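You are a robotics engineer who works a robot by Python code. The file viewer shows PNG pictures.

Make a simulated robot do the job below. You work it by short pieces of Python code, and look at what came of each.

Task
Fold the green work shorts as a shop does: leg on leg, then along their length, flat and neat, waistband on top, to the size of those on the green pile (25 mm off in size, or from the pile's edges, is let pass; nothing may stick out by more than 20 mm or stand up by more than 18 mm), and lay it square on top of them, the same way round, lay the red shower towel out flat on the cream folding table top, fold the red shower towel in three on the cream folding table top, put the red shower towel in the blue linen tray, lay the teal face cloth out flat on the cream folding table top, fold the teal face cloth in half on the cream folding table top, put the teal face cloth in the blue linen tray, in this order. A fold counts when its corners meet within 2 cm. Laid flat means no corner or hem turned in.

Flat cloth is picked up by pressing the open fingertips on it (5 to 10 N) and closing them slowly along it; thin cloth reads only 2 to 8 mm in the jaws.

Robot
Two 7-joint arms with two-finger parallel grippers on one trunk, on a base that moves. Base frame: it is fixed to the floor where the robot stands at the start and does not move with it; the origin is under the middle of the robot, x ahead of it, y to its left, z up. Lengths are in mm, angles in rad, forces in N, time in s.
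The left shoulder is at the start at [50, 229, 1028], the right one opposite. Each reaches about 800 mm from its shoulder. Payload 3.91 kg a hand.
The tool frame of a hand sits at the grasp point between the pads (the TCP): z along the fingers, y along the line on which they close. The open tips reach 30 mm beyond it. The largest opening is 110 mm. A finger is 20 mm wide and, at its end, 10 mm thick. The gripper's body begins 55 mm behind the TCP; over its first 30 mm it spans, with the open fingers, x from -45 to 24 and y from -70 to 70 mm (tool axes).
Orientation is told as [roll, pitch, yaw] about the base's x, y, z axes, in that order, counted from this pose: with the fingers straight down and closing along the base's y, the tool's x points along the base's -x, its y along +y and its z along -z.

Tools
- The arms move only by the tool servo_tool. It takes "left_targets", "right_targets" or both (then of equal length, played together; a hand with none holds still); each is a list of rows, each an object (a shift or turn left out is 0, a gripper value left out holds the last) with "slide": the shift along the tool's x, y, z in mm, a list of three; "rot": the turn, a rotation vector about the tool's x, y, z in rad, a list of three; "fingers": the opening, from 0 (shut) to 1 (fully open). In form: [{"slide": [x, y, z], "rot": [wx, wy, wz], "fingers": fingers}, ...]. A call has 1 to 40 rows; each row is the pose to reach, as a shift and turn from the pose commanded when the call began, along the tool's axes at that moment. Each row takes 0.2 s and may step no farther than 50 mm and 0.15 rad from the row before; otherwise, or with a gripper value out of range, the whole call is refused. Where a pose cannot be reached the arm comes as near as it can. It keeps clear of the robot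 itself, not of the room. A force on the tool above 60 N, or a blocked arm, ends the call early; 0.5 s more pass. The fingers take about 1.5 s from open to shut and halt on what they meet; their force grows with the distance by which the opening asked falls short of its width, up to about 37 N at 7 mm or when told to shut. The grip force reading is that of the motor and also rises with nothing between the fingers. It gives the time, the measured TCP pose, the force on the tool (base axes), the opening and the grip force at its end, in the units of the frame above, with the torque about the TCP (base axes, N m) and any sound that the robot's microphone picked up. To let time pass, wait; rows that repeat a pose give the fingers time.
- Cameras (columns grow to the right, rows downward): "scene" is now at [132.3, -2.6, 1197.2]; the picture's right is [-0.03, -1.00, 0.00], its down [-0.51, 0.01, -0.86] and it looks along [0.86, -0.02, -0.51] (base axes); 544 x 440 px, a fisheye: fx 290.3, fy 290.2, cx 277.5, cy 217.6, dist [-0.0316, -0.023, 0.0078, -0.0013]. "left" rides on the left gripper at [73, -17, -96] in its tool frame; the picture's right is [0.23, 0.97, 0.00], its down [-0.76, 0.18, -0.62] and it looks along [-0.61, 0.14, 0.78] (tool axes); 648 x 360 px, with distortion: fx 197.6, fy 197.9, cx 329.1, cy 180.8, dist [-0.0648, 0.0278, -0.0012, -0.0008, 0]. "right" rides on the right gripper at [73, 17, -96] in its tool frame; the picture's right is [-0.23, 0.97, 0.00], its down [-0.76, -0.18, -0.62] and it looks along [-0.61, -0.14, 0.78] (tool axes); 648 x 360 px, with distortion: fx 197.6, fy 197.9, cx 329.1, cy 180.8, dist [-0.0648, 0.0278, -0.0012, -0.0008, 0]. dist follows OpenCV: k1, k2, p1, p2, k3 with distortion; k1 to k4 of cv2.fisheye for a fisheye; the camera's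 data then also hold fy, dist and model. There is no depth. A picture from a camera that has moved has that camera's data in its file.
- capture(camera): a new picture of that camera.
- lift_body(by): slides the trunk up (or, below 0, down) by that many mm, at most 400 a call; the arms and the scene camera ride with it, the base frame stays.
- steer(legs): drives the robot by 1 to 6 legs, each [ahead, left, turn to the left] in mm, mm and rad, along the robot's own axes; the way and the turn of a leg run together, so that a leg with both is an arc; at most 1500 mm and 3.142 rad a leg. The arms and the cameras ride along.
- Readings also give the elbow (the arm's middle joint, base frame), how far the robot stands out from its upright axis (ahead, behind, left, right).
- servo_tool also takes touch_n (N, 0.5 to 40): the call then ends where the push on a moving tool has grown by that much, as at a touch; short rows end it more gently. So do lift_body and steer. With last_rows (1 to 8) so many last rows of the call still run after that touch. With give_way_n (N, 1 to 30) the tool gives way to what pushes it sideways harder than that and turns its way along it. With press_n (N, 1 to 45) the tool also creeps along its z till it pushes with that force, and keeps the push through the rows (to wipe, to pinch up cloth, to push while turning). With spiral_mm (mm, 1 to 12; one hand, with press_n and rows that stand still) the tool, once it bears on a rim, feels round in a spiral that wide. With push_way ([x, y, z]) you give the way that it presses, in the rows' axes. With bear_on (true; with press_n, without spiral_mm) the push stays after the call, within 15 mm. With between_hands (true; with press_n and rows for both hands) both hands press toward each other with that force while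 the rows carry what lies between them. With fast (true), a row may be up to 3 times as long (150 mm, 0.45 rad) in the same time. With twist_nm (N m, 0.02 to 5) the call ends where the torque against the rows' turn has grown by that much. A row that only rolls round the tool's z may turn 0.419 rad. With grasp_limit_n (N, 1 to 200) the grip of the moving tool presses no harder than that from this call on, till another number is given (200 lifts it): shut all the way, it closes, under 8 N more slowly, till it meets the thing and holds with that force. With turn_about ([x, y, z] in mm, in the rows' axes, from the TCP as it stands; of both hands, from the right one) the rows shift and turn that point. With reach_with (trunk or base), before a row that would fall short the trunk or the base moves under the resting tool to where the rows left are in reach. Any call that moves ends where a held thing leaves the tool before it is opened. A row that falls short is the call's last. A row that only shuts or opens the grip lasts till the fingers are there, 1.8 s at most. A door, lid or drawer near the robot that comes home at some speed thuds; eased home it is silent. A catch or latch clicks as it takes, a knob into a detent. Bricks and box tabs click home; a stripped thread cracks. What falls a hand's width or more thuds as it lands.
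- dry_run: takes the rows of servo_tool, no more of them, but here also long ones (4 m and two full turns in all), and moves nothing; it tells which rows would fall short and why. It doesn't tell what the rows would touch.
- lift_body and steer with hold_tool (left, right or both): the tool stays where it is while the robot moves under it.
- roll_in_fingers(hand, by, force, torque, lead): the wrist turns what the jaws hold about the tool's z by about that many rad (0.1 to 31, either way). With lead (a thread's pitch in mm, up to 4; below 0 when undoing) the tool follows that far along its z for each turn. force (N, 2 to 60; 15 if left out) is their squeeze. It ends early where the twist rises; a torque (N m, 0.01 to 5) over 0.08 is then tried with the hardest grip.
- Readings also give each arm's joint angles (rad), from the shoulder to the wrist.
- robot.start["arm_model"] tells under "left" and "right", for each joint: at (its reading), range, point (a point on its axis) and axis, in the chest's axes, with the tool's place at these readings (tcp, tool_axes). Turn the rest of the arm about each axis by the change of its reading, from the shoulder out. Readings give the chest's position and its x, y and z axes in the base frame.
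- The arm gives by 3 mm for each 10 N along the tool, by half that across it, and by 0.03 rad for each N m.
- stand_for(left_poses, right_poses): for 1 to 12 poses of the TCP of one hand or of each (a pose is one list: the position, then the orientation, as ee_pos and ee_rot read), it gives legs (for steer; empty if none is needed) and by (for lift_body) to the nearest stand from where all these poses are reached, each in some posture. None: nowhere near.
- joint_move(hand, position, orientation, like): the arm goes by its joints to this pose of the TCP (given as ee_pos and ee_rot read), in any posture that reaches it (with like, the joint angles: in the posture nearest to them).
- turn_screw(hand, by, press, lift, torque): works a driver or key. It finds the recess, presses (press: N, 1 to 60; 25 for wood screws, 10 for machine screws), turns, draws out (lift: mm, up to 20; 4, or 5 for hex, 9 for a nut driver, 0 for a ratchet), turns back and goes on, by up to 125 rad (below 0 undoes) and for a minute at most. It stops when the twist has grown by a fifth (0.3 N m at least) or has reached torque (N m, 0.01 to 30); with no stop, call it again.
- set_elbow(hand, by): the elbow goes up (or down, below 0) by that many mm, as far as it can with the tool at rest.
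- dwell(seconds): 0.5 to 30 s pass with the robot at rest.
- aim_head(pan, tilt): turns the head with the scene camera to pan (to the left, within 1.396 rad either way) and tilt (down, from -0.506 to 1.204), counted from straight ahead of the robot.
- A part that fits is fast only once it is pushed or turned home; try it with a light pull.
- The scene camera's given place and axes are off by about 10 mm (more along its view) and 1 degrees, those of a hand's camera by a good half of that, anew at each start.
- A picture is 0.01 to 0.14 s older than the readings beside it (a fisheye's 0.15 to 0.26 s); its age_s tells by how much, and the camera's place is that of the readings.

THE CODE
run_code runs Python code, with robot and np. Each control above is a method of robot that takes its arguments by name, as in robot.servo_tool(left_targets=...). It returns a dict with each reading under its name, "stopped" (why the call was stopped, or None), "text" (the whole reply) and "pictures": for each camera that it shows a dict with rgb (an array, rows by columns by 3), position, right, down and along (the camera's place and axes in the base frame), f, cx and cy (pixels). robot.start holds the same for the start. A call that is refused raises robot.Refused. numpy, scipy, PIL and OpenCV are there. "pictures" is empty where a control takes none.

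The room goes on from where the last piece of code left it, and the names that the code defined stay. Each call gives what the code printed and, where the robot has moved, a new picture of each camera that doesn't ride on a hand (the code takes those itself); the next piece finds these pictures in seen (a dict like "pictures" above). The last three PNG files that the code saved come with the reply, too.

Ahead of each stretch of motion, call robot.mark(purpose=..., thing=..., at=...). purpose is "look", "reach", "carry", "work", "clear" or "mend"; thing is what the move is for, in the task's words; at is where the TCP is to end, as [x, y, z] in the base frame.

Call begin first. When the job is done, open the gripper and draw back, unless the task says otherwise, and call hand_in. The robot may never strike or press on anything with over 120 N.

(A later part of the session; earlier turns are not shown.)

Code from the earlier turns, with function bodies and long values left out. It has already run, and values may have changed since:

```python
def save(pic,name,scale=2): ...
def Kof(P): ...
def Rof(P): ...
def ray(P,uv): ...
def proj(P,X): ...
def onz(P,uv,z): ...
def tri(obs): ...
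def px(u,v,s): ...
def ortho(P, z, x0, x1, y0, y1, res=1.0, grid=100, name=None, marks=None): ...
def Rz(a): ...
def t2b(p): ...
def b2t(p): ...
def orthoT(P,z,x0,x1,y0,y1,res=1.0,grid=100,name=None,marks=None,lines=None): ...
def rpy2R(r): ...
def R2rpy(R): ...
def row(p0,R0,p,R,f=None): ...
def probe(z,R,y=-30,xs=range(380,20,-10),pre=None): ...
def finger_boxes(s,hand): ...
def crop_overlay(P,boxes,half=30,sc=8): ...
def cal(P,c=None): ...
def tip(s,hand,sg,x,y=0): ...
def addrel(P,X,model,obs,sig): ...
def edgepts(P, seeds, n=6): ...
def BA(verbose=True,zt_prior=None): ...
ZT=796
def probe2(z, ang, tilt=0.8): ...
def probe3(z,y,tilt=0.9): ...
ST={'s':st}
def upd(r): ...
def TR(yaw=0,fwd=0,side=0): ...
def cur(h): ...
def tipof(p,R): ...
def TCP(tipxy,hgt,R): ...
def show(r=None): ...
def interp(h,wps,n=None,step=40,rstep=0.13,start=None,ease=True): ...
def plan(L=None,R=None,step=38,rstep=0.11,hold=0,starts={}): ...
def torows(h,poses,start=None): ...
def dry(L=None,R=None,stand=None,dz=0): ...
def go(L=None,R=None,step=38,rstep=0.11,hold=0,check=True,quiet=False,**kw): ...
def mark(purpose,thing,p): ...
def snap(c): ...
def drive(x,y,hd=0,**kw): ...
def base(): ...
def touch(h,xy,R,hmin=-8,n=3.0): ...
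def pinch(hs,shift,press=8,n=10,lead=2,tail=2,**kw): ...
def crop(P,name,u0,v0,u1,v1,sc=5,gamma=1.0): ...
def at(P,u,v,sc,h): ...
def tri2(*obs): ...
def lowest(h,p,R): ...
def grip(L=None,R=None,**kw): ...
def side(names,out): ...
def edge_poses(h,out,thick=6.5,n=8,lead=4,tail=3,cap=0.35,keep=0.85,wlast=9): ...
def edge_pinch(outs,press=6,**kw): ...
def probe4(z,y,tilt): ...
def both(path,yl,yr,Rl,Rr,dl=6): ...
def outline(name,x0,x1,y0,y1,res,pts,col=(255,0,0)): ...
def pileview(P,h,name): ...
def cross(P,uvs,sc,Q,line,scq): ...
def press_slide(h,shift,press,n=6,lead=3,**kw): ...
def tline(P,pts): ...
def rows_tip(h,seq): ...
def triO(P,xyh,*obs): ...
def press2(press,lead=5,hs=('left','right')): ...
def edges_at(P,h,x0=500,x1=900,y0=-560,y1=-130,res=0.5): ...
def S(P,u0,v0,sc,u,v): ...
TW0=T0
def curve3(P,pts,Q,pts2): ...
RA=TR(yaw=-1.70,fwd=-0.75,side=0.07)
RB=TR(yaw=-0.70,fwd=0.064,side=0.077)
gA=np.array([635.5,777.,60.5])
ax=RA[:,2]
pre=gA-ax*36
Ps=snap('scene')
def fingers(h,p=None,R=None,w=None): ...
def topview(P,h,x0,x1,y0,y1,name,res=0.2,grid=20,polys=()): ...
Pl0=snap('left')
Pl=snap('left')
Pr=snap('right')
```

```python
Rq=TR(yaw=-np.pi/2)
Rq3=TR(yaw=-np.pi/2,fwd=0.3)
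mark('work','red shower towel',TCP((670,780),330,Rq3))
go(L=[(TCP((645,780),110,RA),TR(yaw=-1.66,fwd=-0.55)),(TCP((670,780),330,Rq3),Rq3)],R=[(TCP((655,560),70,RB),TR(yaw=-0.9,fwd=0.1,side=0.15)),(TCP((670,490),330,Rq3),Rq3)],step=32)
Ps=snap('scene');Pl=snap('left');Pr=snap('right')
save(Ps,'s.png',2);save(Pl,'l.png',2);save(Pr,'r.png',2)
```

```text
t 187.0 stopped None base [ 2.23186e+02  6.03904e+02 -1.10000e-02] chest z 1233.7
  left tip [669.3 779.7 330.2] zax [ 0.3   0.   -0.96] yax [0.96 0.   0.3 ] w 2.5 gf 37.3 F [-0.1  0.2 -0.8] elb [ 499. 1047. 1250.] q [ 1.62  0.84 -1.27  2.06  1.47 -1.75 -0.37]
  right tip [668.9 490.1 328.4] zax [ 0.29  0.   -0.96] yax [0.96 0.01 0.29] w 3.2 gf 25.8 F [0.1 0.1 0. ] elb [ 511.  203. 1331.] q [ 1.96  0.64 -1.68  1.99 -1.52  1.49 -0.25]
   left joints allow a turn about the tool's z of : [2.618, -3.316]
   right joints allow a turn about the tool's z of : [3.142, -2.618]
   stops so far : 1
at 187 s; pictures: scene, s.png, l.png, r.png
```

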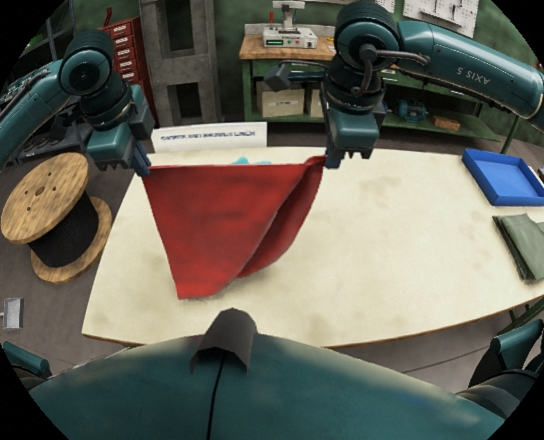

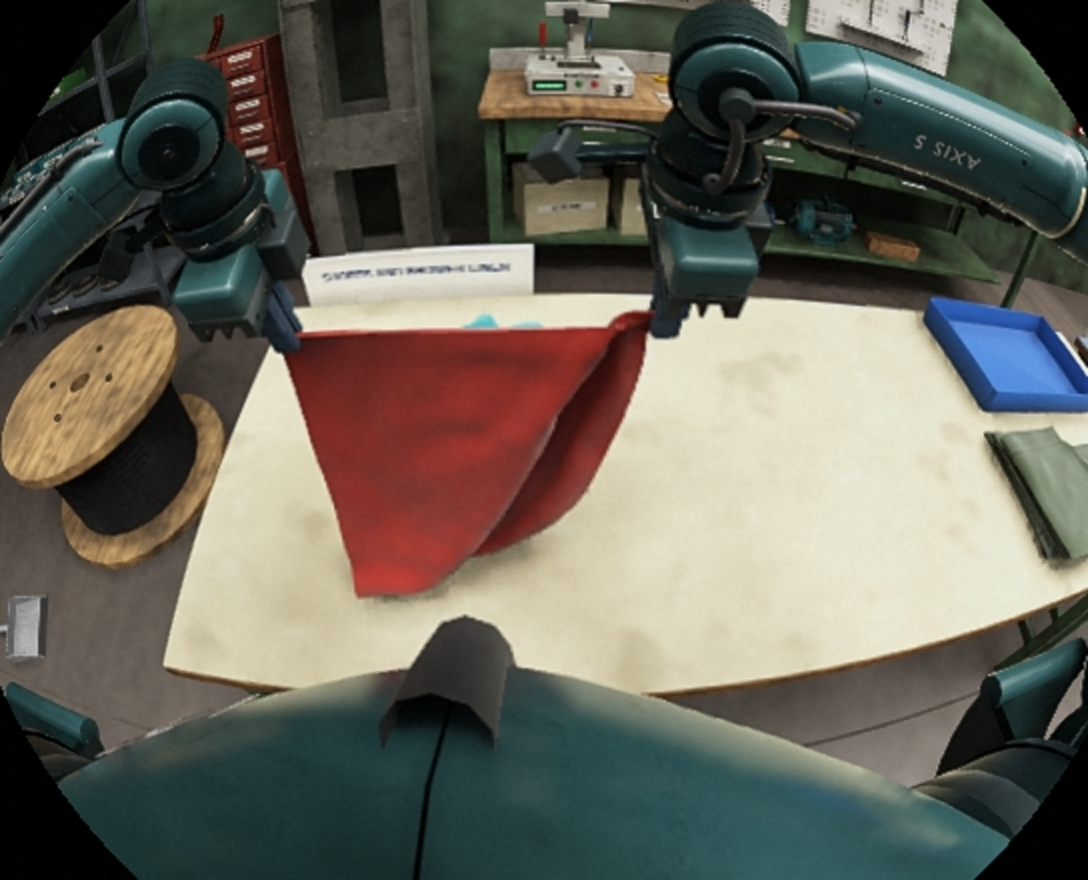

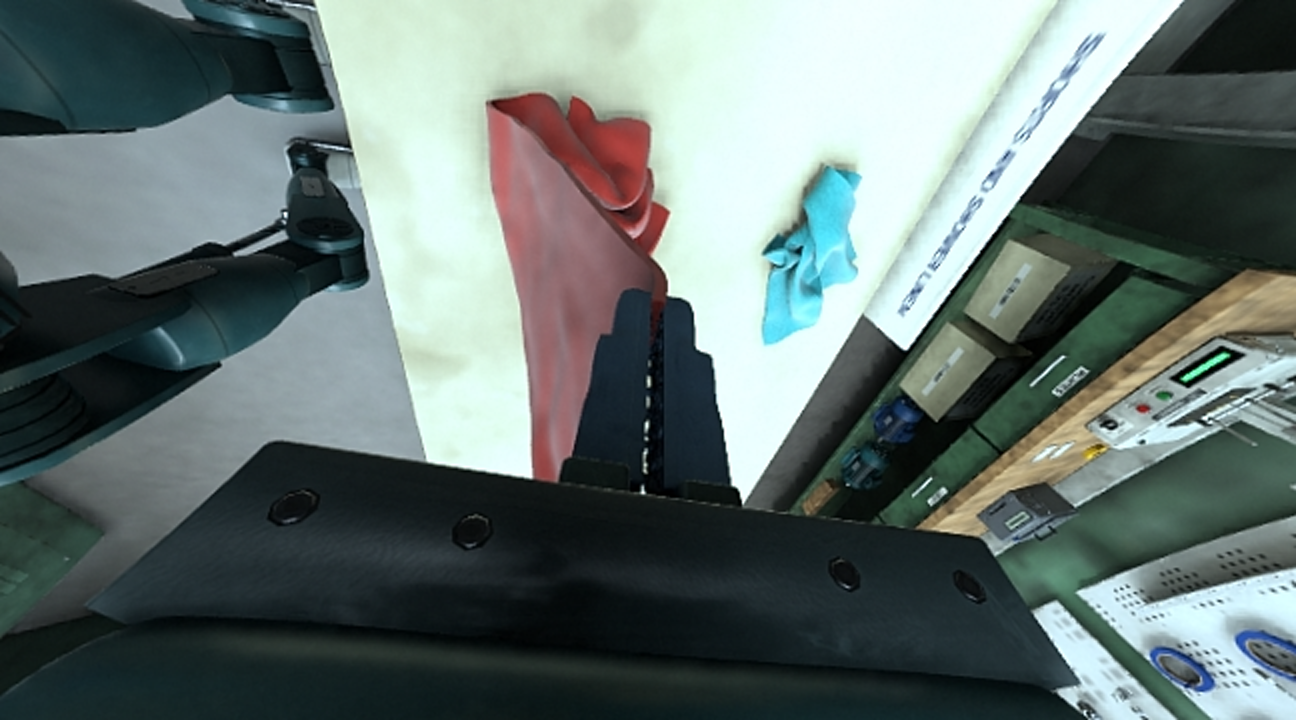

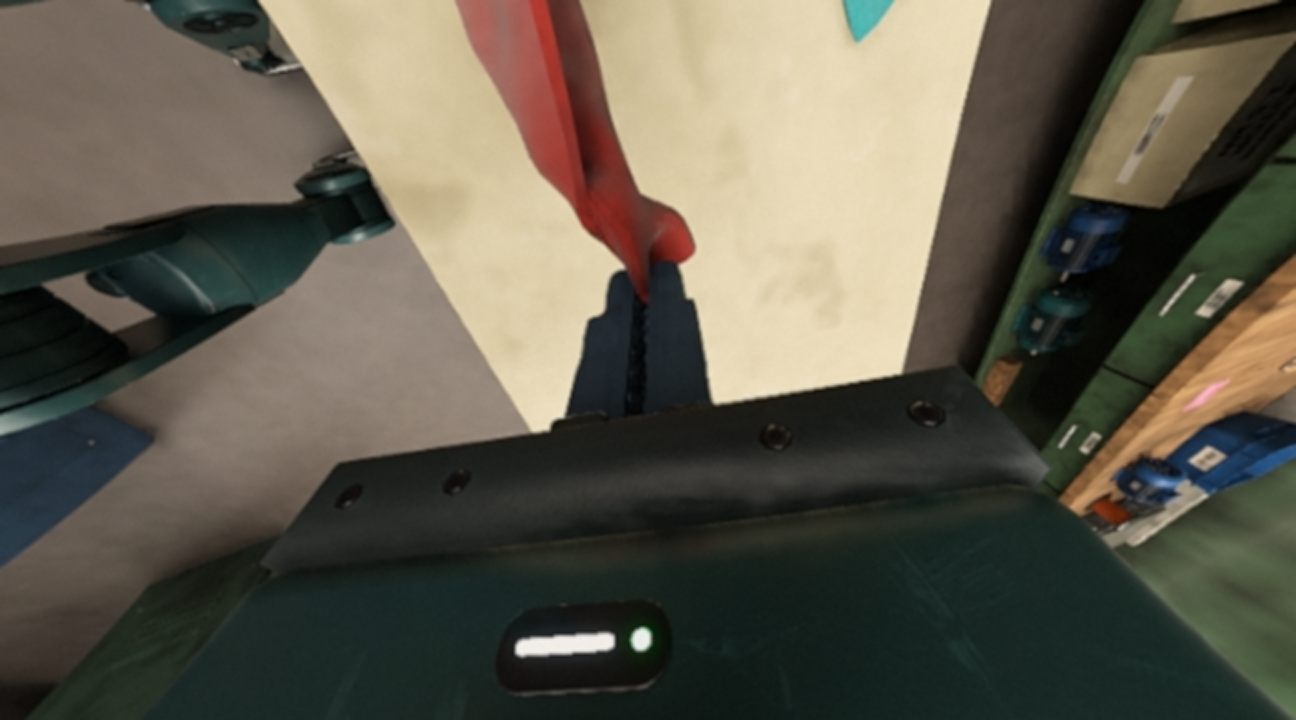

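```python
Rq10=TR(yaw=-np.pi/2,fwd=1.0)
mark('work','red shower towel',TCP((790,750),560,Rq10))
go(L=[(TCP((790,752),560,Rq10),Rq10)],R=[(TCP((790,460),560,Rq10),Rq10)],step=32)
Ps=snap('scene');Pl=snap('left');Pr=snap('right')
save(Ps,'s.png',2);save(Pl,'l.png',2);save(Pr,'r.png',2)
```

```text
t 189.5 stopped None base [ 2.23264e+02  6.03720e+02 -1.10000e-02] chest z 1234.1
  left tip [790.6 751.8 560.3] zax [ 0.84 -0.   -0.54] yax [0.54 0.   0.84] w 2.5 gf 36.9 F [-0.1  0.6 -1.3] elb [ 519. 1000. 1329.] q [ 1.92  0.64 -1.2   1.78  1.06 -1.62 -0.54]
  right tip [790.  460.  559.7] zax [ 0.84 -0.   -0.54] yax [ 0.54 -0.    0.84] w 3.2 gf 25.3 F [ 0.3  0.4 -0.3] elb [ 476.  201. 1391.] q [ 2.22  0.65 -1.61  1.76 -1.9   1.38 -0.43]
   left joints allow a turn about the tool's z of : [2.618, -3.84]
   right joints allow a turn about the tool's z of : [3.84, -2.618]
   stops so far : 1
at 190 s; pictures: scene, s.png, l.png, r.png
```

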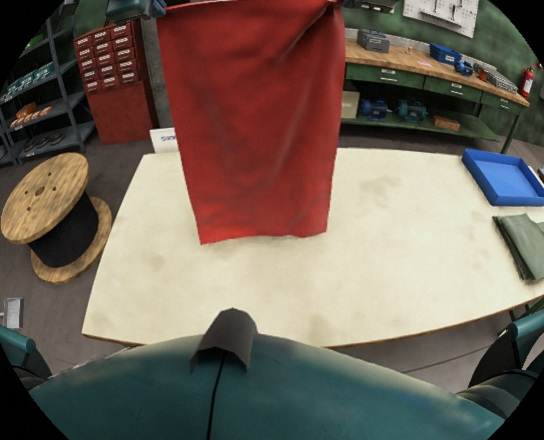

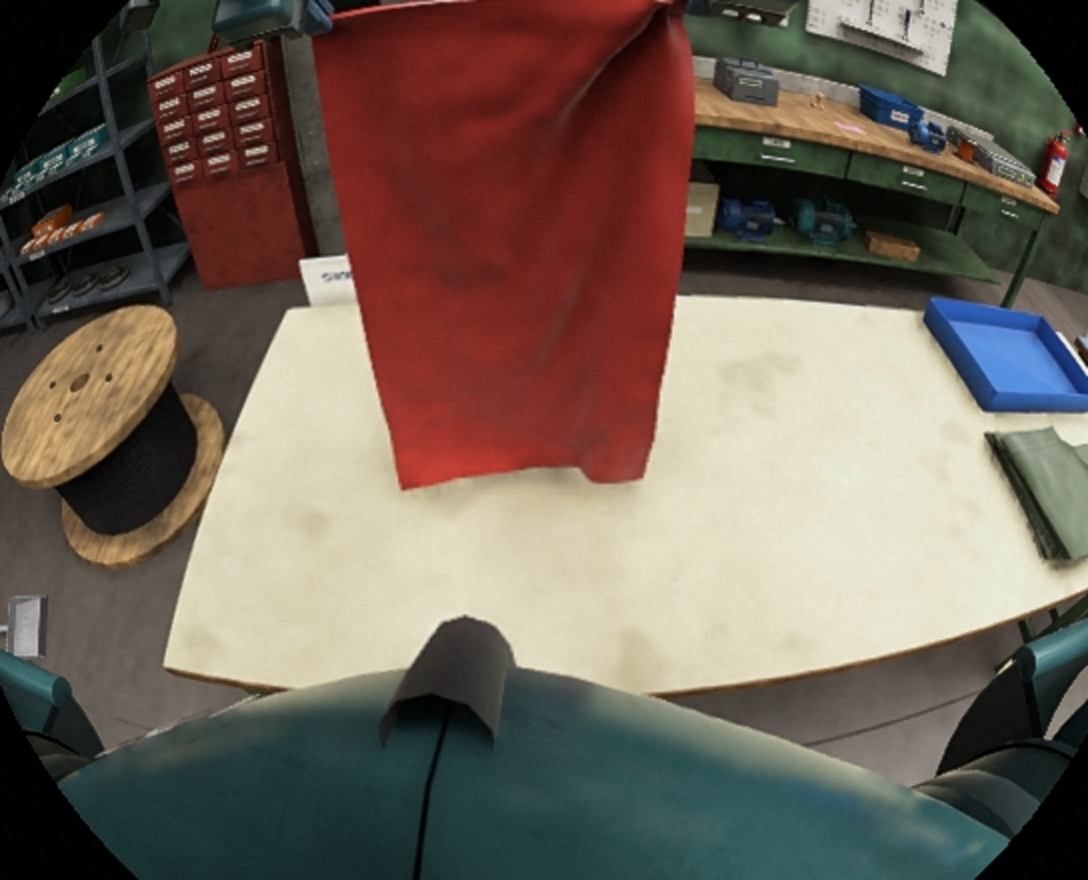

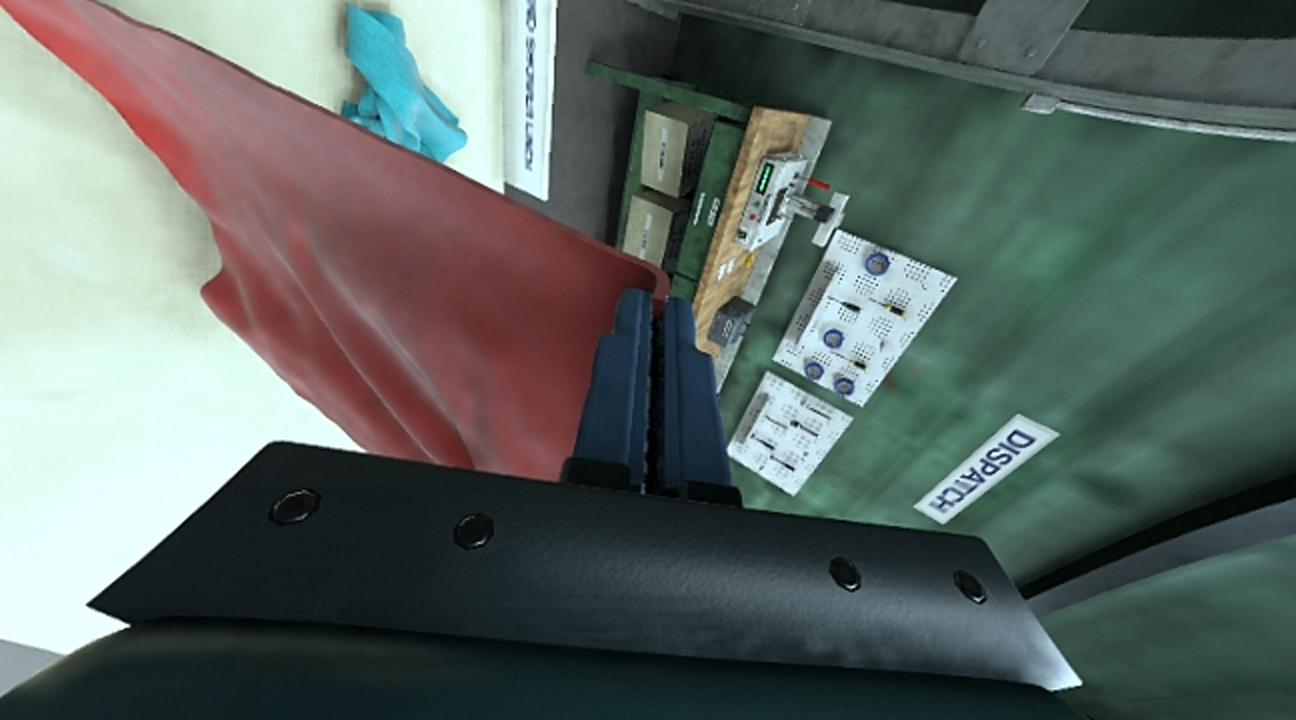

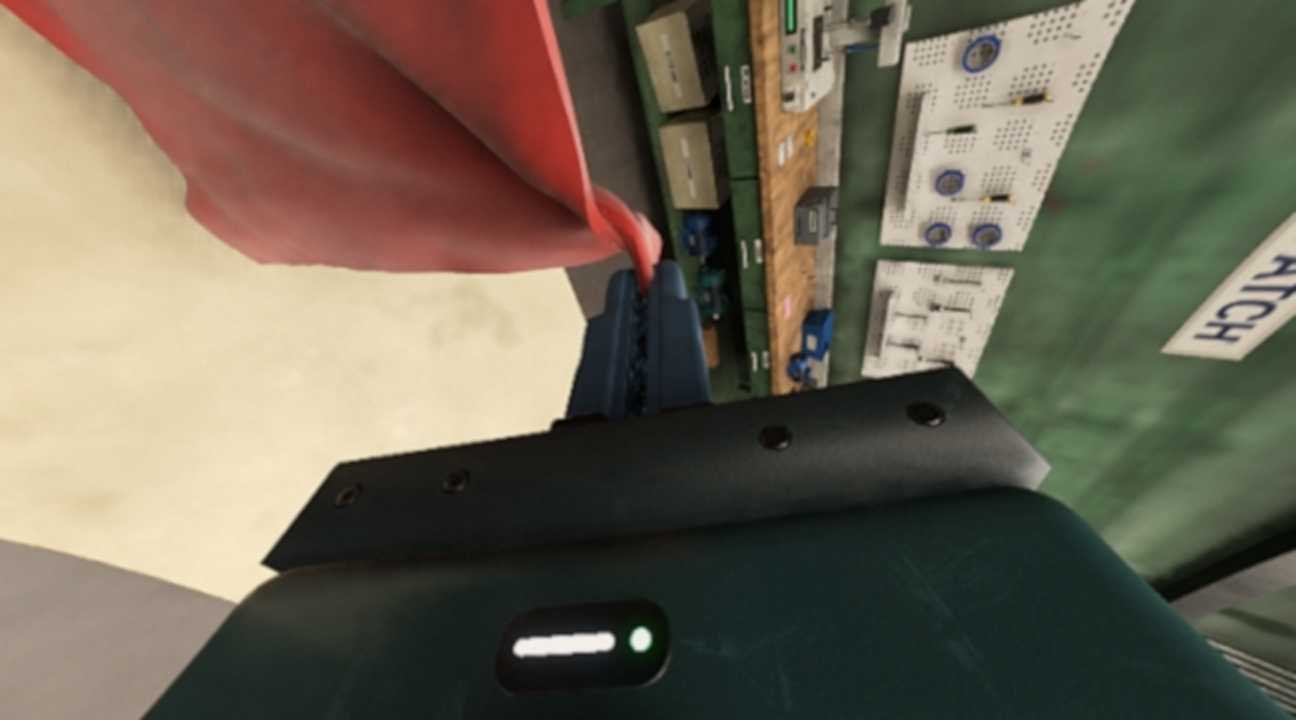

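```python
Ps=snap('scene');Pl=snap('left');Pr=snap('right')
def onx(P,u,v,sc,x):
    c=cal(P);a=b2t(onz(c,[px(u,v,sc)],ZT)[0]);o=b2t(c['position']);t=(x-o[0])/(a[0]-o[0]);return (o+t*(a-o)-[0,0,ZT]).round(1)
print(tri2((Ps,643,478,2),(Pr,262,263,2)),tri2((Ps,643,478,2),(Pl,225,322,2)))
for u,v in((402,489),(643,478),(540,466)): print(onx(Ps,u,v,2,790),onx(Ps,u,v,2,775))
print(onx(Pr,262,263,2,790))
save(Ps,'s.png',2);save(Pl,'l.png',2);save(Pr,'r.png',2)
```

```text
(array([785. , 443.3, -10.7]), [4.8, 4.8]) (array([771.8, 452.4,   7. ]), [0.2, 0.2])
[790.  769.8 -30.9] [775.  763.8 -10.7]
[790.  446.7 -16.8] [775.  451.3   2.9]
[790.  582.6  14. ] [775.  582.8  32.7]
[790.  433.2 -49.7]
at 193 s; pictures: s.png, l.png, r.png
```

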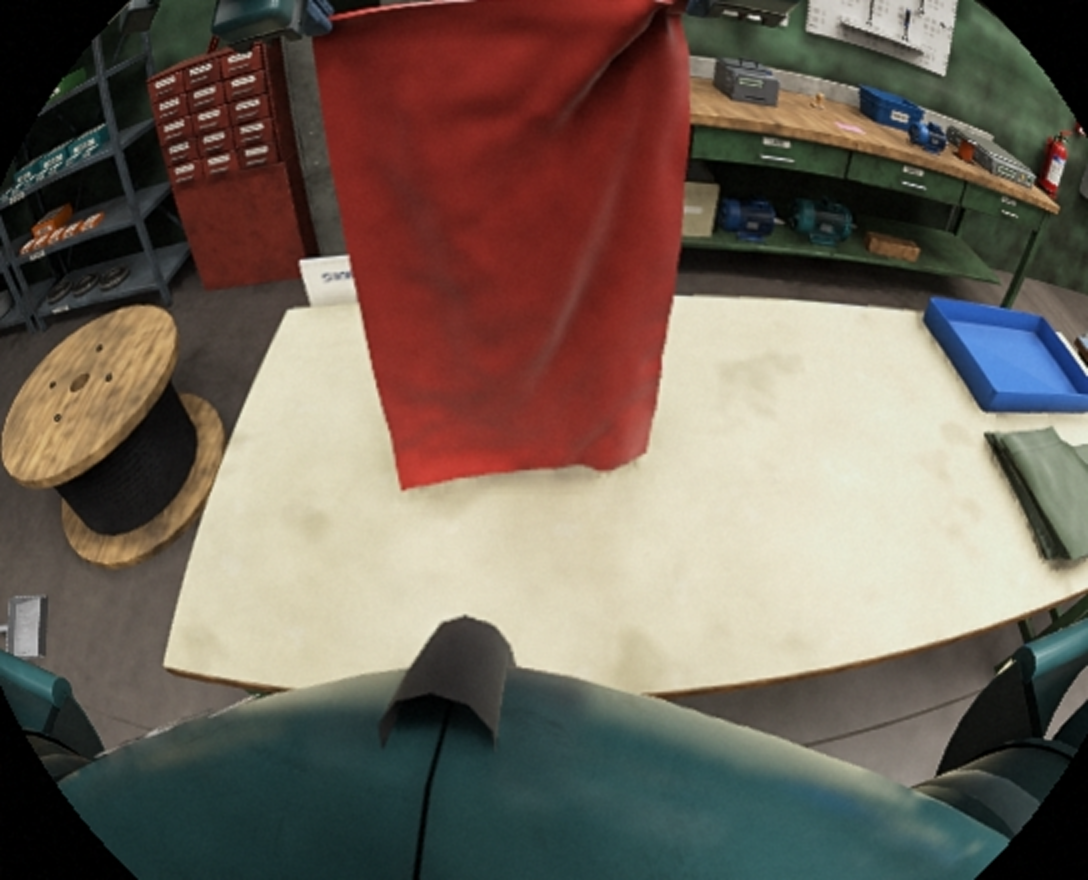

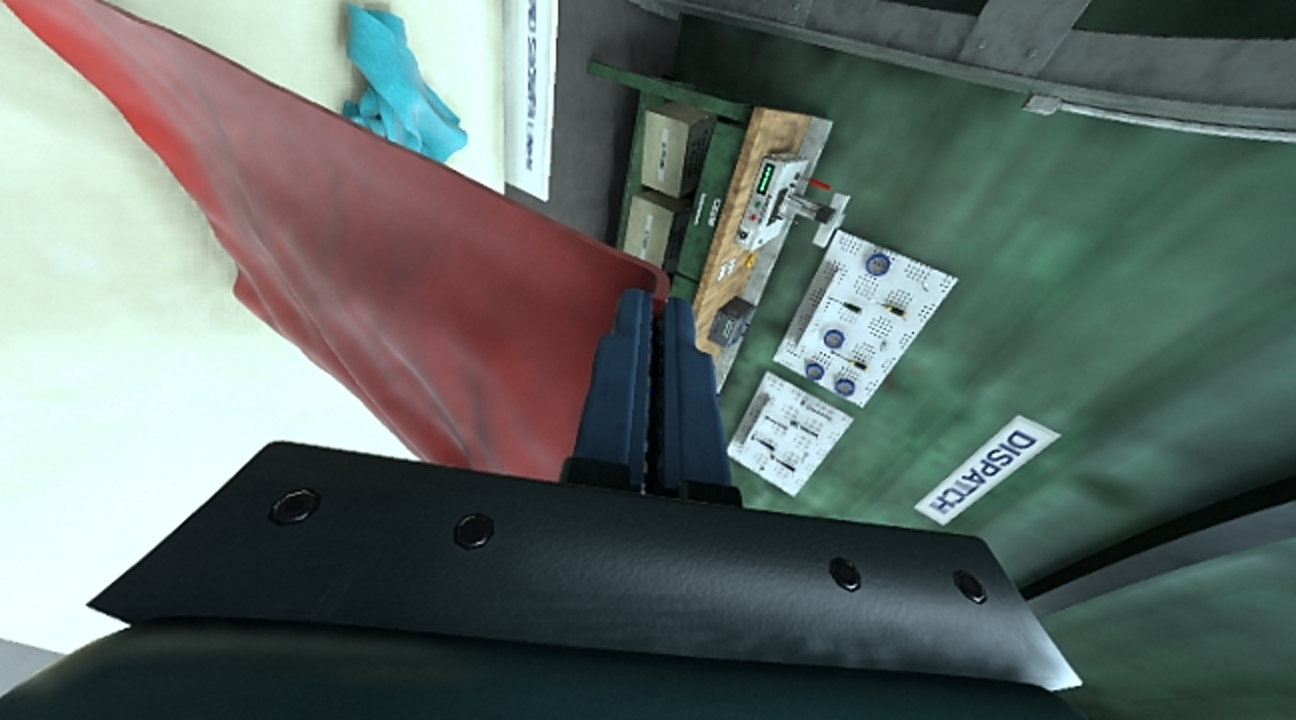

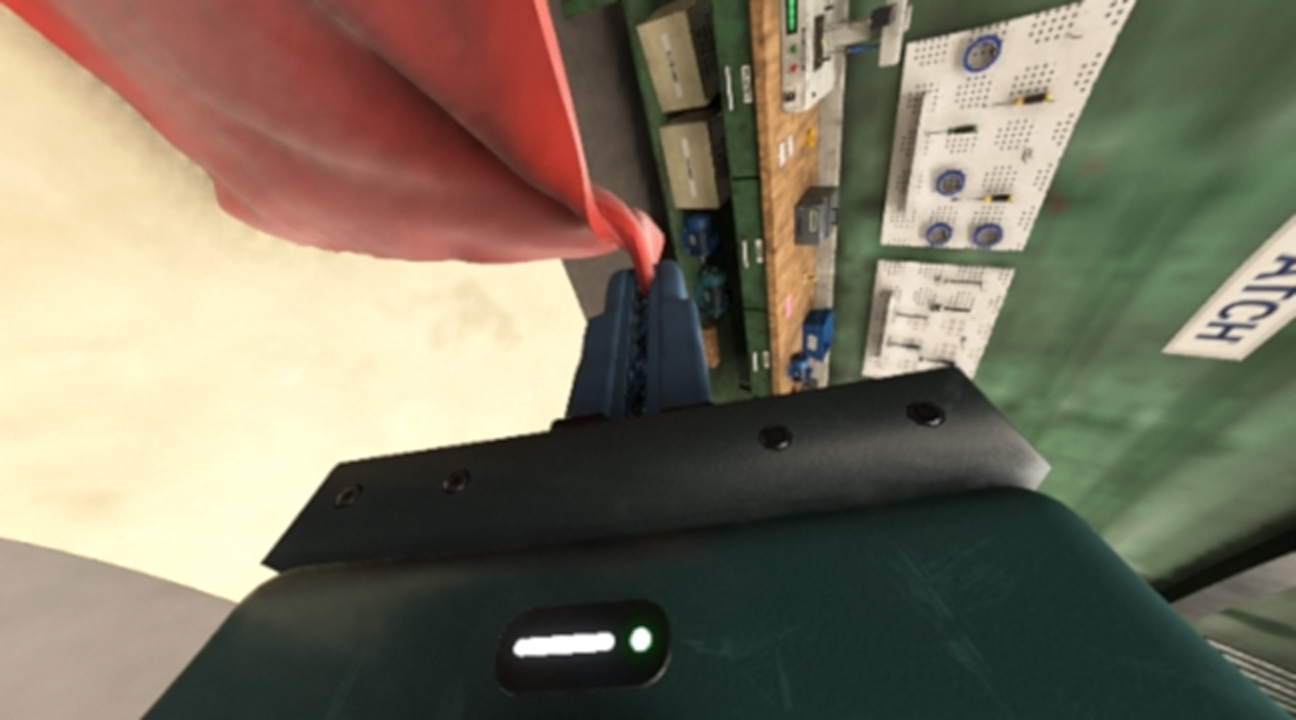

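```python
yc=180;hw=147
def RQ(f): return TR(yaw=-np.pi/2,fwd=f)
def two(path,yc,hw,dl=0):
    return dict(L=[(TCP((x,yc+hw),h+dl,RQ(f)),RQ(f)) for x,h,f in path],R=[(TCP((x,yc-hw),h,RQ(f)),RQ(f)) for x,h,f in path])
for bx in(280,300):
  for x0,f in((1110,1.3),(1125,1.4),(1135,1.5)):
    print(bx,x0,f,dry(**two([(x0,580,f),(x0-90,535,f-0.1),(x0-250,440,1.1),(x0-410,300,0.9)],yc,hw),stand=(bx,yc,0))[:300])
for bx in(150,180,210):
    print(bx,dry(**two([(620,300,0.9),(560,150,0.8),(525,40,0.7),(520,10,0.7),(490,30,0.7),(490,100,0.5)],yc,hw),stand=(bx,yc,0))[:400])
```

```text
280 1110 1.3 left hand would fall short: row 4 (row 4: joint 4 at its end (1 is at the shoulder); short by 21.0 mm and 0.017 rad; the last pose is in reach with the trunk moved by -100.0 mm; with reach_with the robot looks for a place from which the rows are in reach)
right hand would fall short: row 4 (row 4: j
280 1125 1.4 every row is in reach
280 1135 1.5 every row is in reach
300 1110 1.3 left hand would fall short: row 4 (row 4: joint 4 at its end (1 is at the shoulder); short by 50.0 mm and 0.035 rad; the last pose is in reach with the trunk moved by -150.0 mm; with reach_with the robot looks for a place from which the rows are in reach)
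right hand would fall short: row 4 (row 4: j
300 1125 1.4 left hand would fall short: row 4 (row 4: joint 4 at its end (1 is at the shoulder); short by 29.0 mm and 0.035 rad; the last pose is in reach with the trunk moved by -100.0 mm; with reach_with the robot looks for a place from which the rows are in reach)
right hand would fall short: row 4 (row 4: j
300 1135 1.5 left hand would fall short: row 4 (row 4: joint 4 at its end (1 is at the shoulder); short by 12.0 mm and 0.0 rad; the last pose is in reach with the trunk moved by -100.0 mm; with reach_with the robot looks for a place from which the rows are in reach)
right hand would fall short: row 4 (row 4: joi
150 right hand would fall short: row 3, 4, 5 (row 3: joint 3, 5 at its end (1 is at the shoulder); short by 39.0 mm and 0.035 rad; another posture of the arm reaches the last pose; with reach_with the robot looks for a place from which the rows are in reach)
180 left hand would fall short: row 2 (row 2: joint 4 at its end (1 is at the shoulder); short by 129.0 mm and 0.07 rad; another posture of the arm reaches the last pose; with reach_with the robot looks for a place from which the rows are in reach)
right hand would fall short: row 2, 3, 4, 5, 6 (row 2: joint 4 at its end (1 is at the shoulder); short by 136.0 mm and 0.07 rad; the last pose is in reach
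210 left hand would fall short: row 1, 2, 3, 4, 5, 6 (row 1: joint 4 at its end (1 is at the shoulder); short by 44.0 mm and 0.017 rad; the last pose is in reach with the trunk moved by -350.0 mm; with reach_with the robot looks for a place from which the rows are in reach)
right hand would fall short: row 1, 2, 3, 4, 5, 6 (row 1: joint 4 at its end (1 is at the shoulder); short by 44.0 mm and 0.017 r
at 193 s; pictures: scene
```

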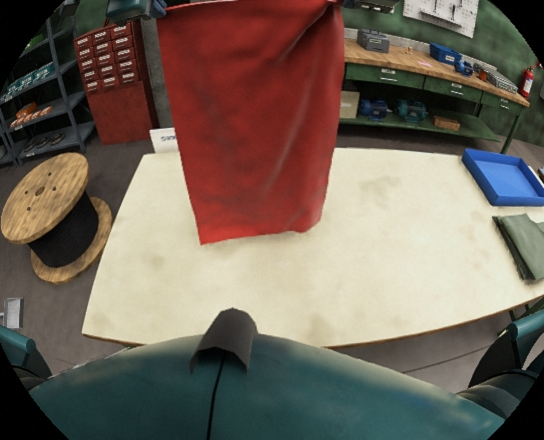

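```python
def rel(path):
    b=base();return two([(x-bx+b[0],h-dz,f) for x,h,f,bx,dz in path],b[1],hw)
for b2,f,dz in((140,0.5,0),(110,0.6,0),(110,0.6,-100),(140,0.55,-100),(80,0.7,-100)):
    p=[(1135,580,1.5,280,0),(1045,535,1.3,280,0),(840,305,0.7,280,0),(600,150,f,b2,dz),(525,40,f,b2,dz),(520,10,f,b2,dz),(490,30,f,b2,dz),(500,100,0.3,b2,dz)]
    print(b2,f,dz,dry(**rel(p))[:500])
```

```text
140 0.5 0 right hand would fall short: row 1 (row 1: the arm is stretched; short by 4.0 mm and 0.0 rad; another posture of the arm reaches the last pose; with reach_with the robot looks for a place from which the rows are in reach)
110 0.6 0 right hand would fall short: row 1 (row 1: the arm is stretched; short by 4.0 mm and 0.0 rad; another posture of the arm reaches the last pose; with reach_with the robot looks for a place from which the rows are in reach)
110 0.6 -100 right hand would fall short: row 1 (row 1: the arm is stretched; short by 4.0 mm and 0.0 rad; another posture of the arm reaches the last pose; with reach_with the robot looks for a place from which the rows are in reach)
140 0.55 -100 right hand would fall short: row 1 (row 1: the arm is stretched; short by 4.0 mm and 0.0 rad; another posture of the arm reaches the last pose; with reach_with the robot looks for a place from which the rows are in reach)
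80 0.7 -100 right hand would fall short: row 1 (row 1: the arm is stretched; short by 4.0 mm and 0.0 rad; another posture of the arm reaches the last pose; with reach_with the robot looks for a place from which the rows are in reach)
at 193 s; pictures: scene
```

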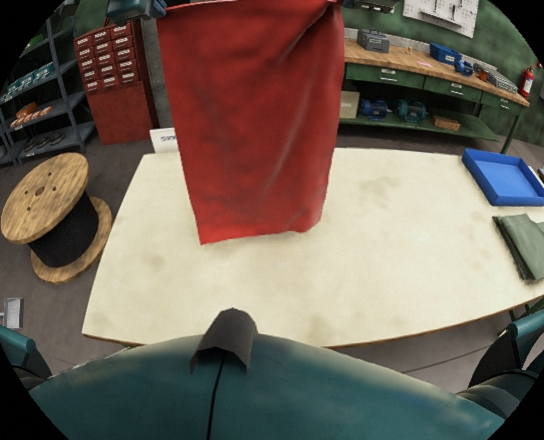

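```python
mark('carry','red shower towel',TCP((1135,yc+hw),588,RQ(1.5)))
go(**two([(895,605,1.25)],606,hw),quiet=True)
drive(295,yc)
go(**two([(1135,588,1.5)],yc,hw),step=26)
Ps=snap('scene');Pl=snap('left');Pr=snap('right')
save(Ps,'s.png',2);save(Pl,'l.png',2);save(Pr,'r.png',2)
```

```text
t 200.7 stopped None base [ 2.95519e+02  1.83911e+02 -2.00000e-03] chest z 1234.1
  left tip [1134.7  325.9  587.6] zax [ 1.    0.   -0.07] yax [0.07 0.   1.  ] w 2.5 gf 36.9 F [ 0.   0.2 -0.8] elb [ 649.  427. 1304.] q [ 1.78  0.11 -1.29  0.54  0.56 -0.59 -0.77]
  right tip [1134.9   32.4  587.5] zax [ 1.   -0.   -0.07] yax [ 0.07 -0.    1.  ] w 3.2 gf 25.5 F [ 0.3  0.6 -0.6] elb [ 641.  -67. 1325.] q [ 1.87  0.13 -1.65  0.54 -2.34  0.51 -0.64]
   left joints allow a turn about the tool's z of : [2.443, -4.538]
   right joints allow a turn about the tool's z of : [4.014, -2.618]
   stops so far : 1
at 201 s; pictures: scene, s.png, l.png, r.png
```

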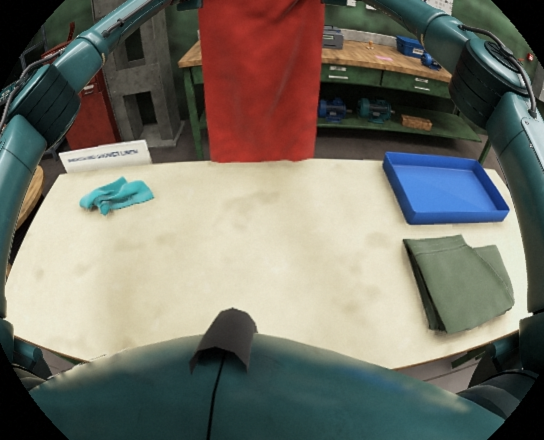

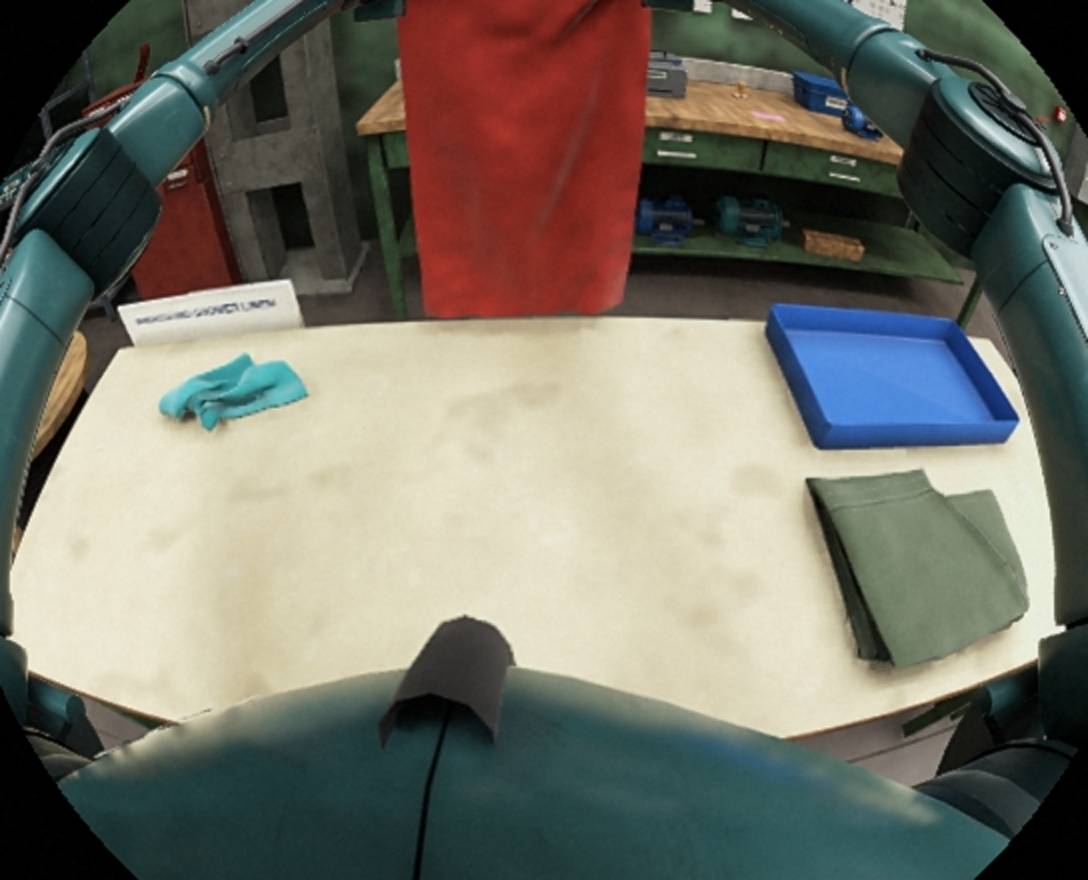

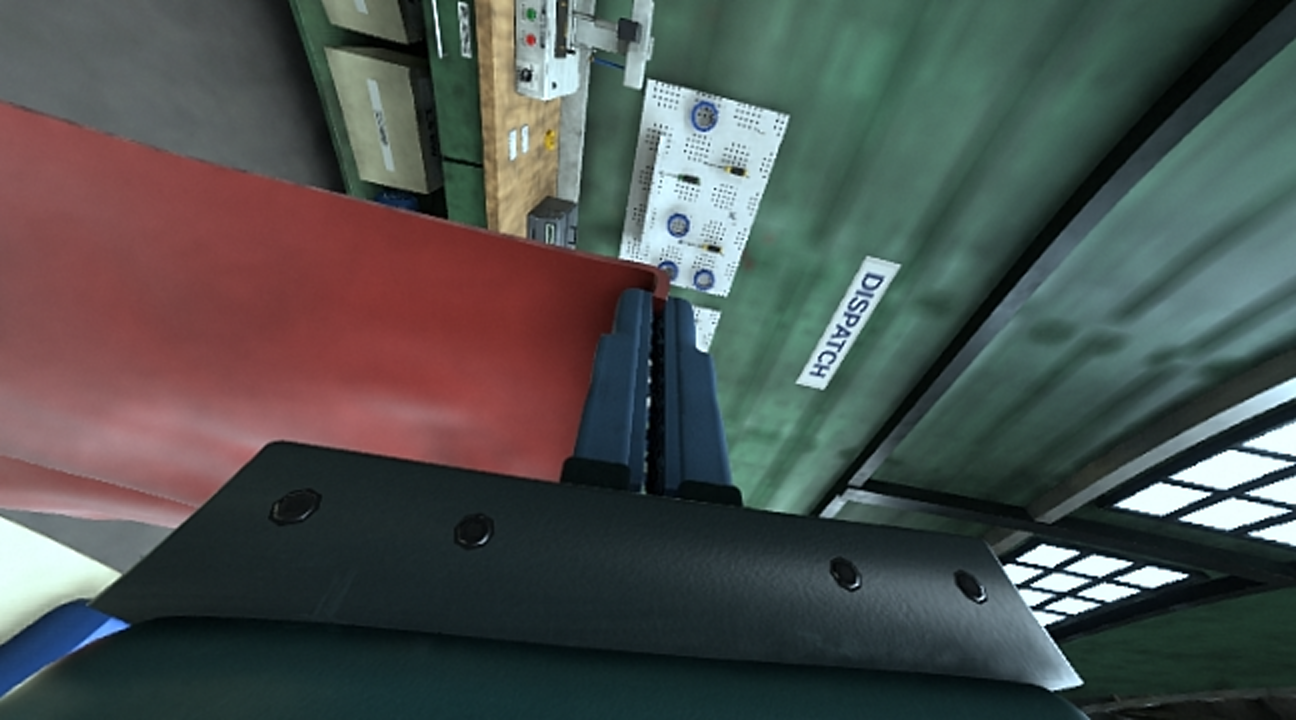

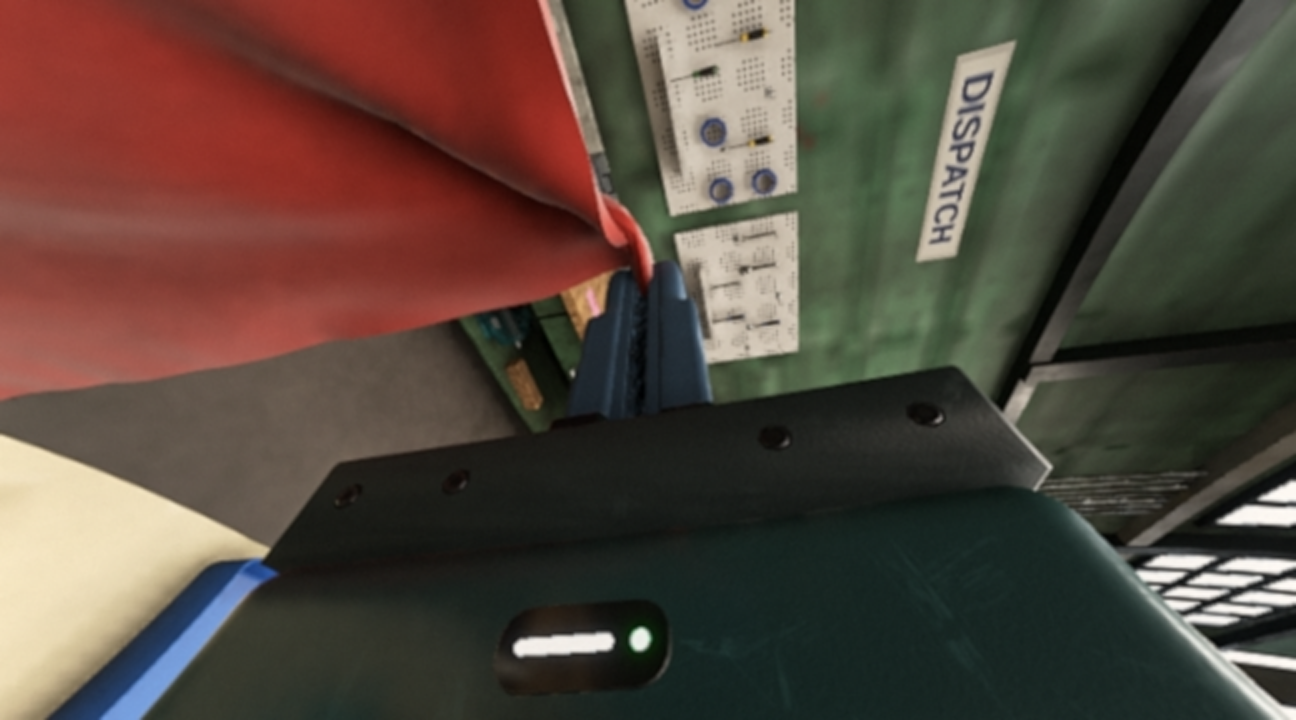

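```python
mark('work','red shower towel',TCP((860,yc+hw),310,RQ(0.7)))
go(**two([(1118,562,1.45),(1050,518,1.3),(955,425,1.0),(860,310,0.7)],yc,hw),step=30)
Ps=snap('scene');Pl=snap('left');Pr=snap('right')
save(Ps,'s.png',2);save(Pl,'l.png',2);save(Pr,'r.png',2)
```

```text
t 204.9 stopped None base [ 2.95665e+02  1.84080e+02 -2.00000e-03] chest z 1233.8
  left tip [860.2 328.9 310.4] zax [ 0.65  0.   -0.76] yax [ 0.76 -0.    0.65] w 2.5 gf 36.7 F [-0.2 -0.2 -0.4] elb [ 595.  599. 1223.] q [ 1.51  0.71 -1.36  1.92  0.93 -1.48 -0.39]
  right tip [858.9  33.9 312.2] zax [ 0.64  0.   -0.77] yax [ 0.77 -0.    0.64] w 3.1 gf 25.1 F [0.1 0.5 0. ] elb [ 583. -234. 1296.] q [ 1.84  0.72 -1.76  1.92 -2.05  1.25 -0.26]
   left joints allow a turn about the tool's z of : [2.793, -4.538]
   right joints allow a turn about the tool's z of : [4.014, -2.967]
   stops so far : 1
at 205 s; pictures: scene, s.png, l.png, r.png
```

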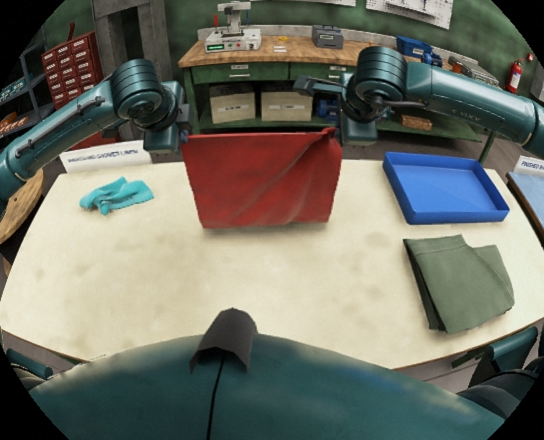

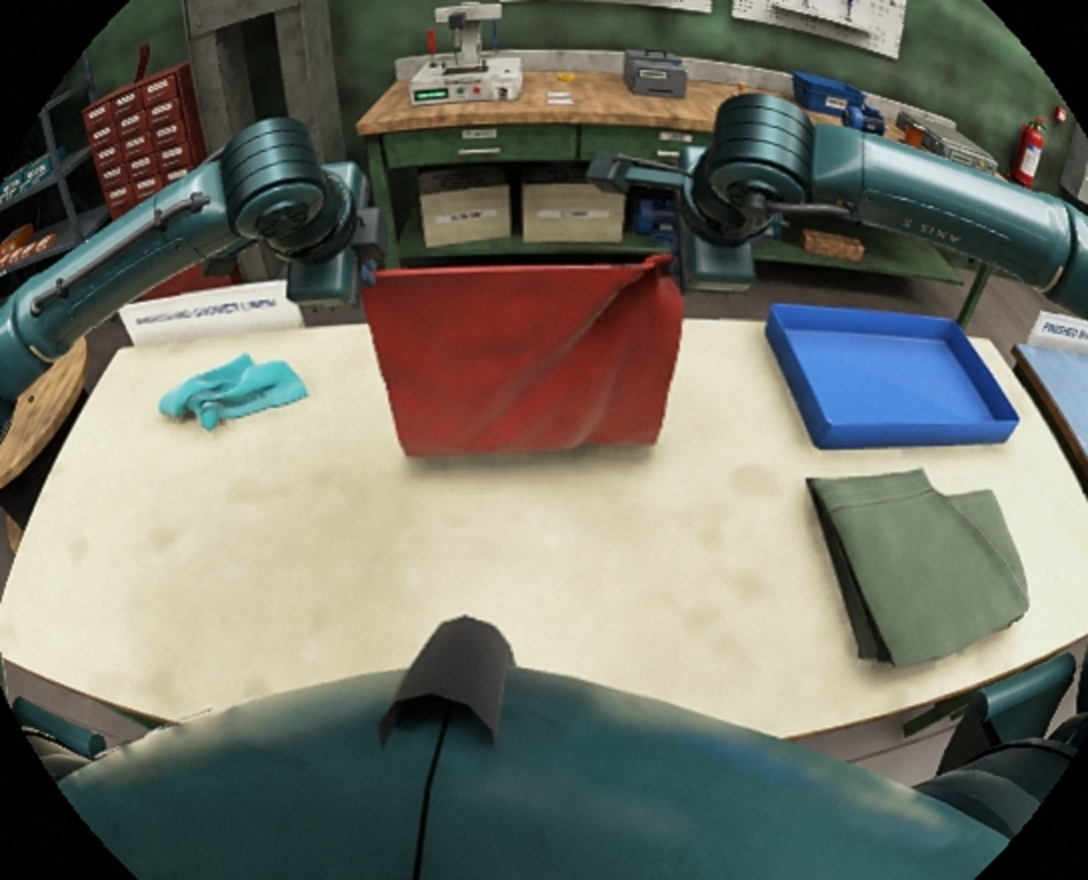

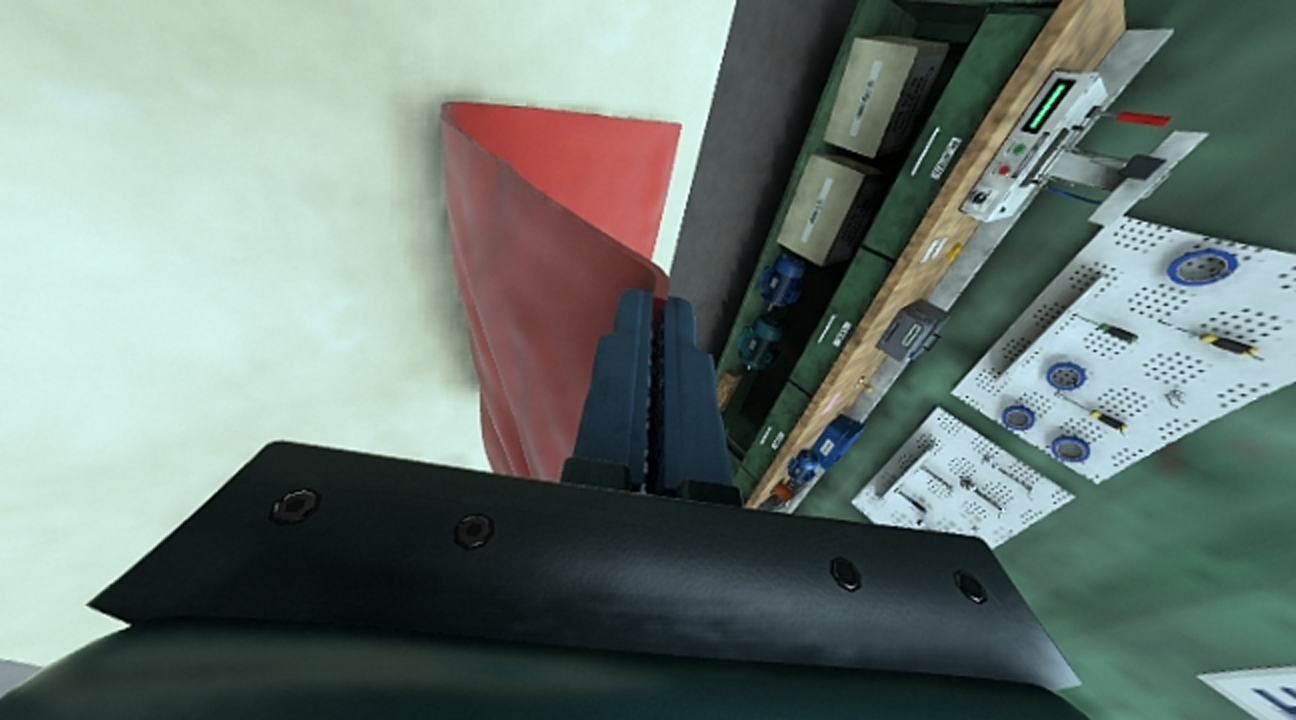

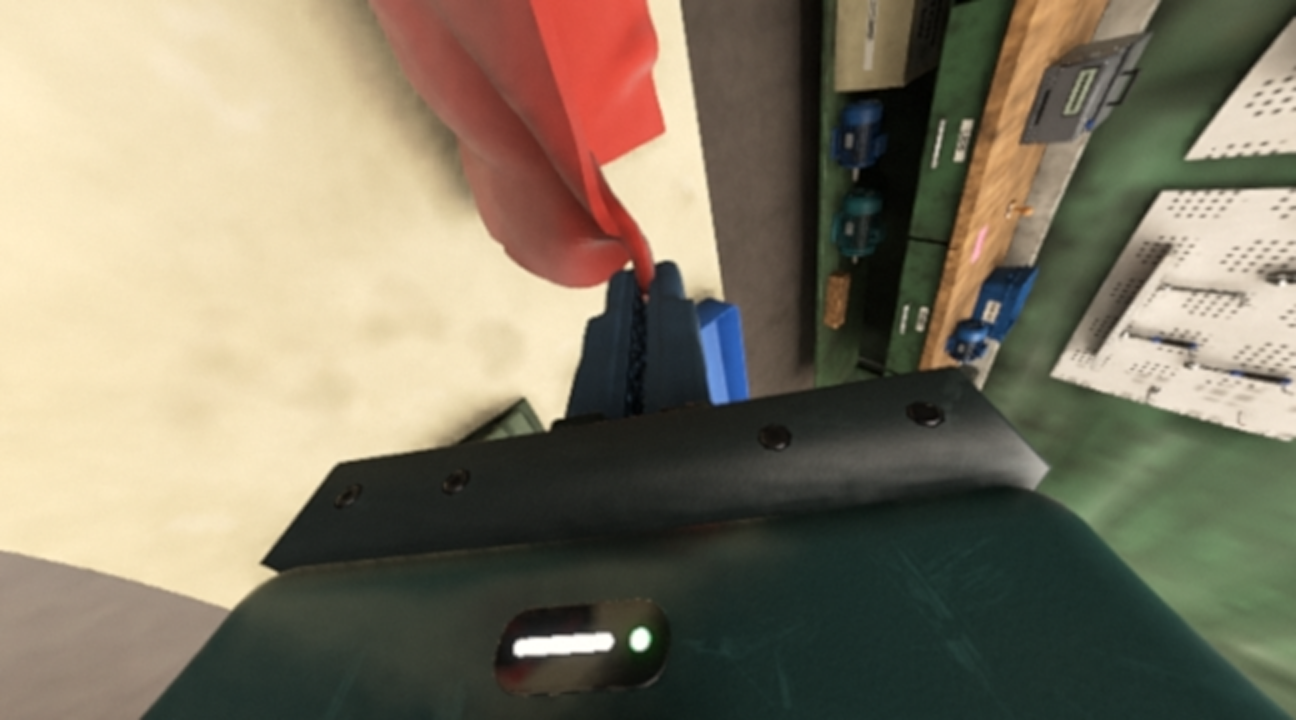

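```python
print(at(Pl,681,124,2,3),at(Pr,665,130,2,3))
drive(140,base()[1])
mark('work','red shower towel',TCP((540,yc+hw),14,RQ(0.6)))
go(**two([(612,160,0.62),(556,60,0.6),(540,22,0.6)],yc,hw,dl=5),step=30)
Ps=snap('scene');Pl=snap('left');Pr=snap('right')
save(Ps,'s.png',2);save(Pl,'l.png',2);save(Pr,'r.png',2)
```

```text
[1159.   340.9] [1135.3   26.5]
t 210.6 stopped None base [1.42116e+02 1.84719e+02 5.00000e-03] chest z 1234.0
  left tip [539.8 326.8  26.2] zax [ 0.57  0.01 -0.82] yax [0.82 0.   0.57] w 2.5 gf 37.4 F [ 0.4  0.5 -0.7] elb [ 380.  612. 1088.] q [ 0.93  0.75 -1.75  2.12  0.21 -1.34  0.08]
  right tip [540.5  34.   22.4] zax [ 0.57  0.   -0.82] yax [ 0.82 -0.01  0.57] w 3.2 gf 25.4 F [1.  0.5 2.8] elb [ 446. -213. 1170.] q [ 1.37  0.62 -2.28  2.12 -2.86  1.21  0.48]
   left joints allow a turn about the tool's z of : [3.665, -4.189]
   right joints allow a turn about the tool's z of : [2.618, -3.665]
   stops so far : 1
at 211 s; pictures: scene, s.png, l.png, r.png
```

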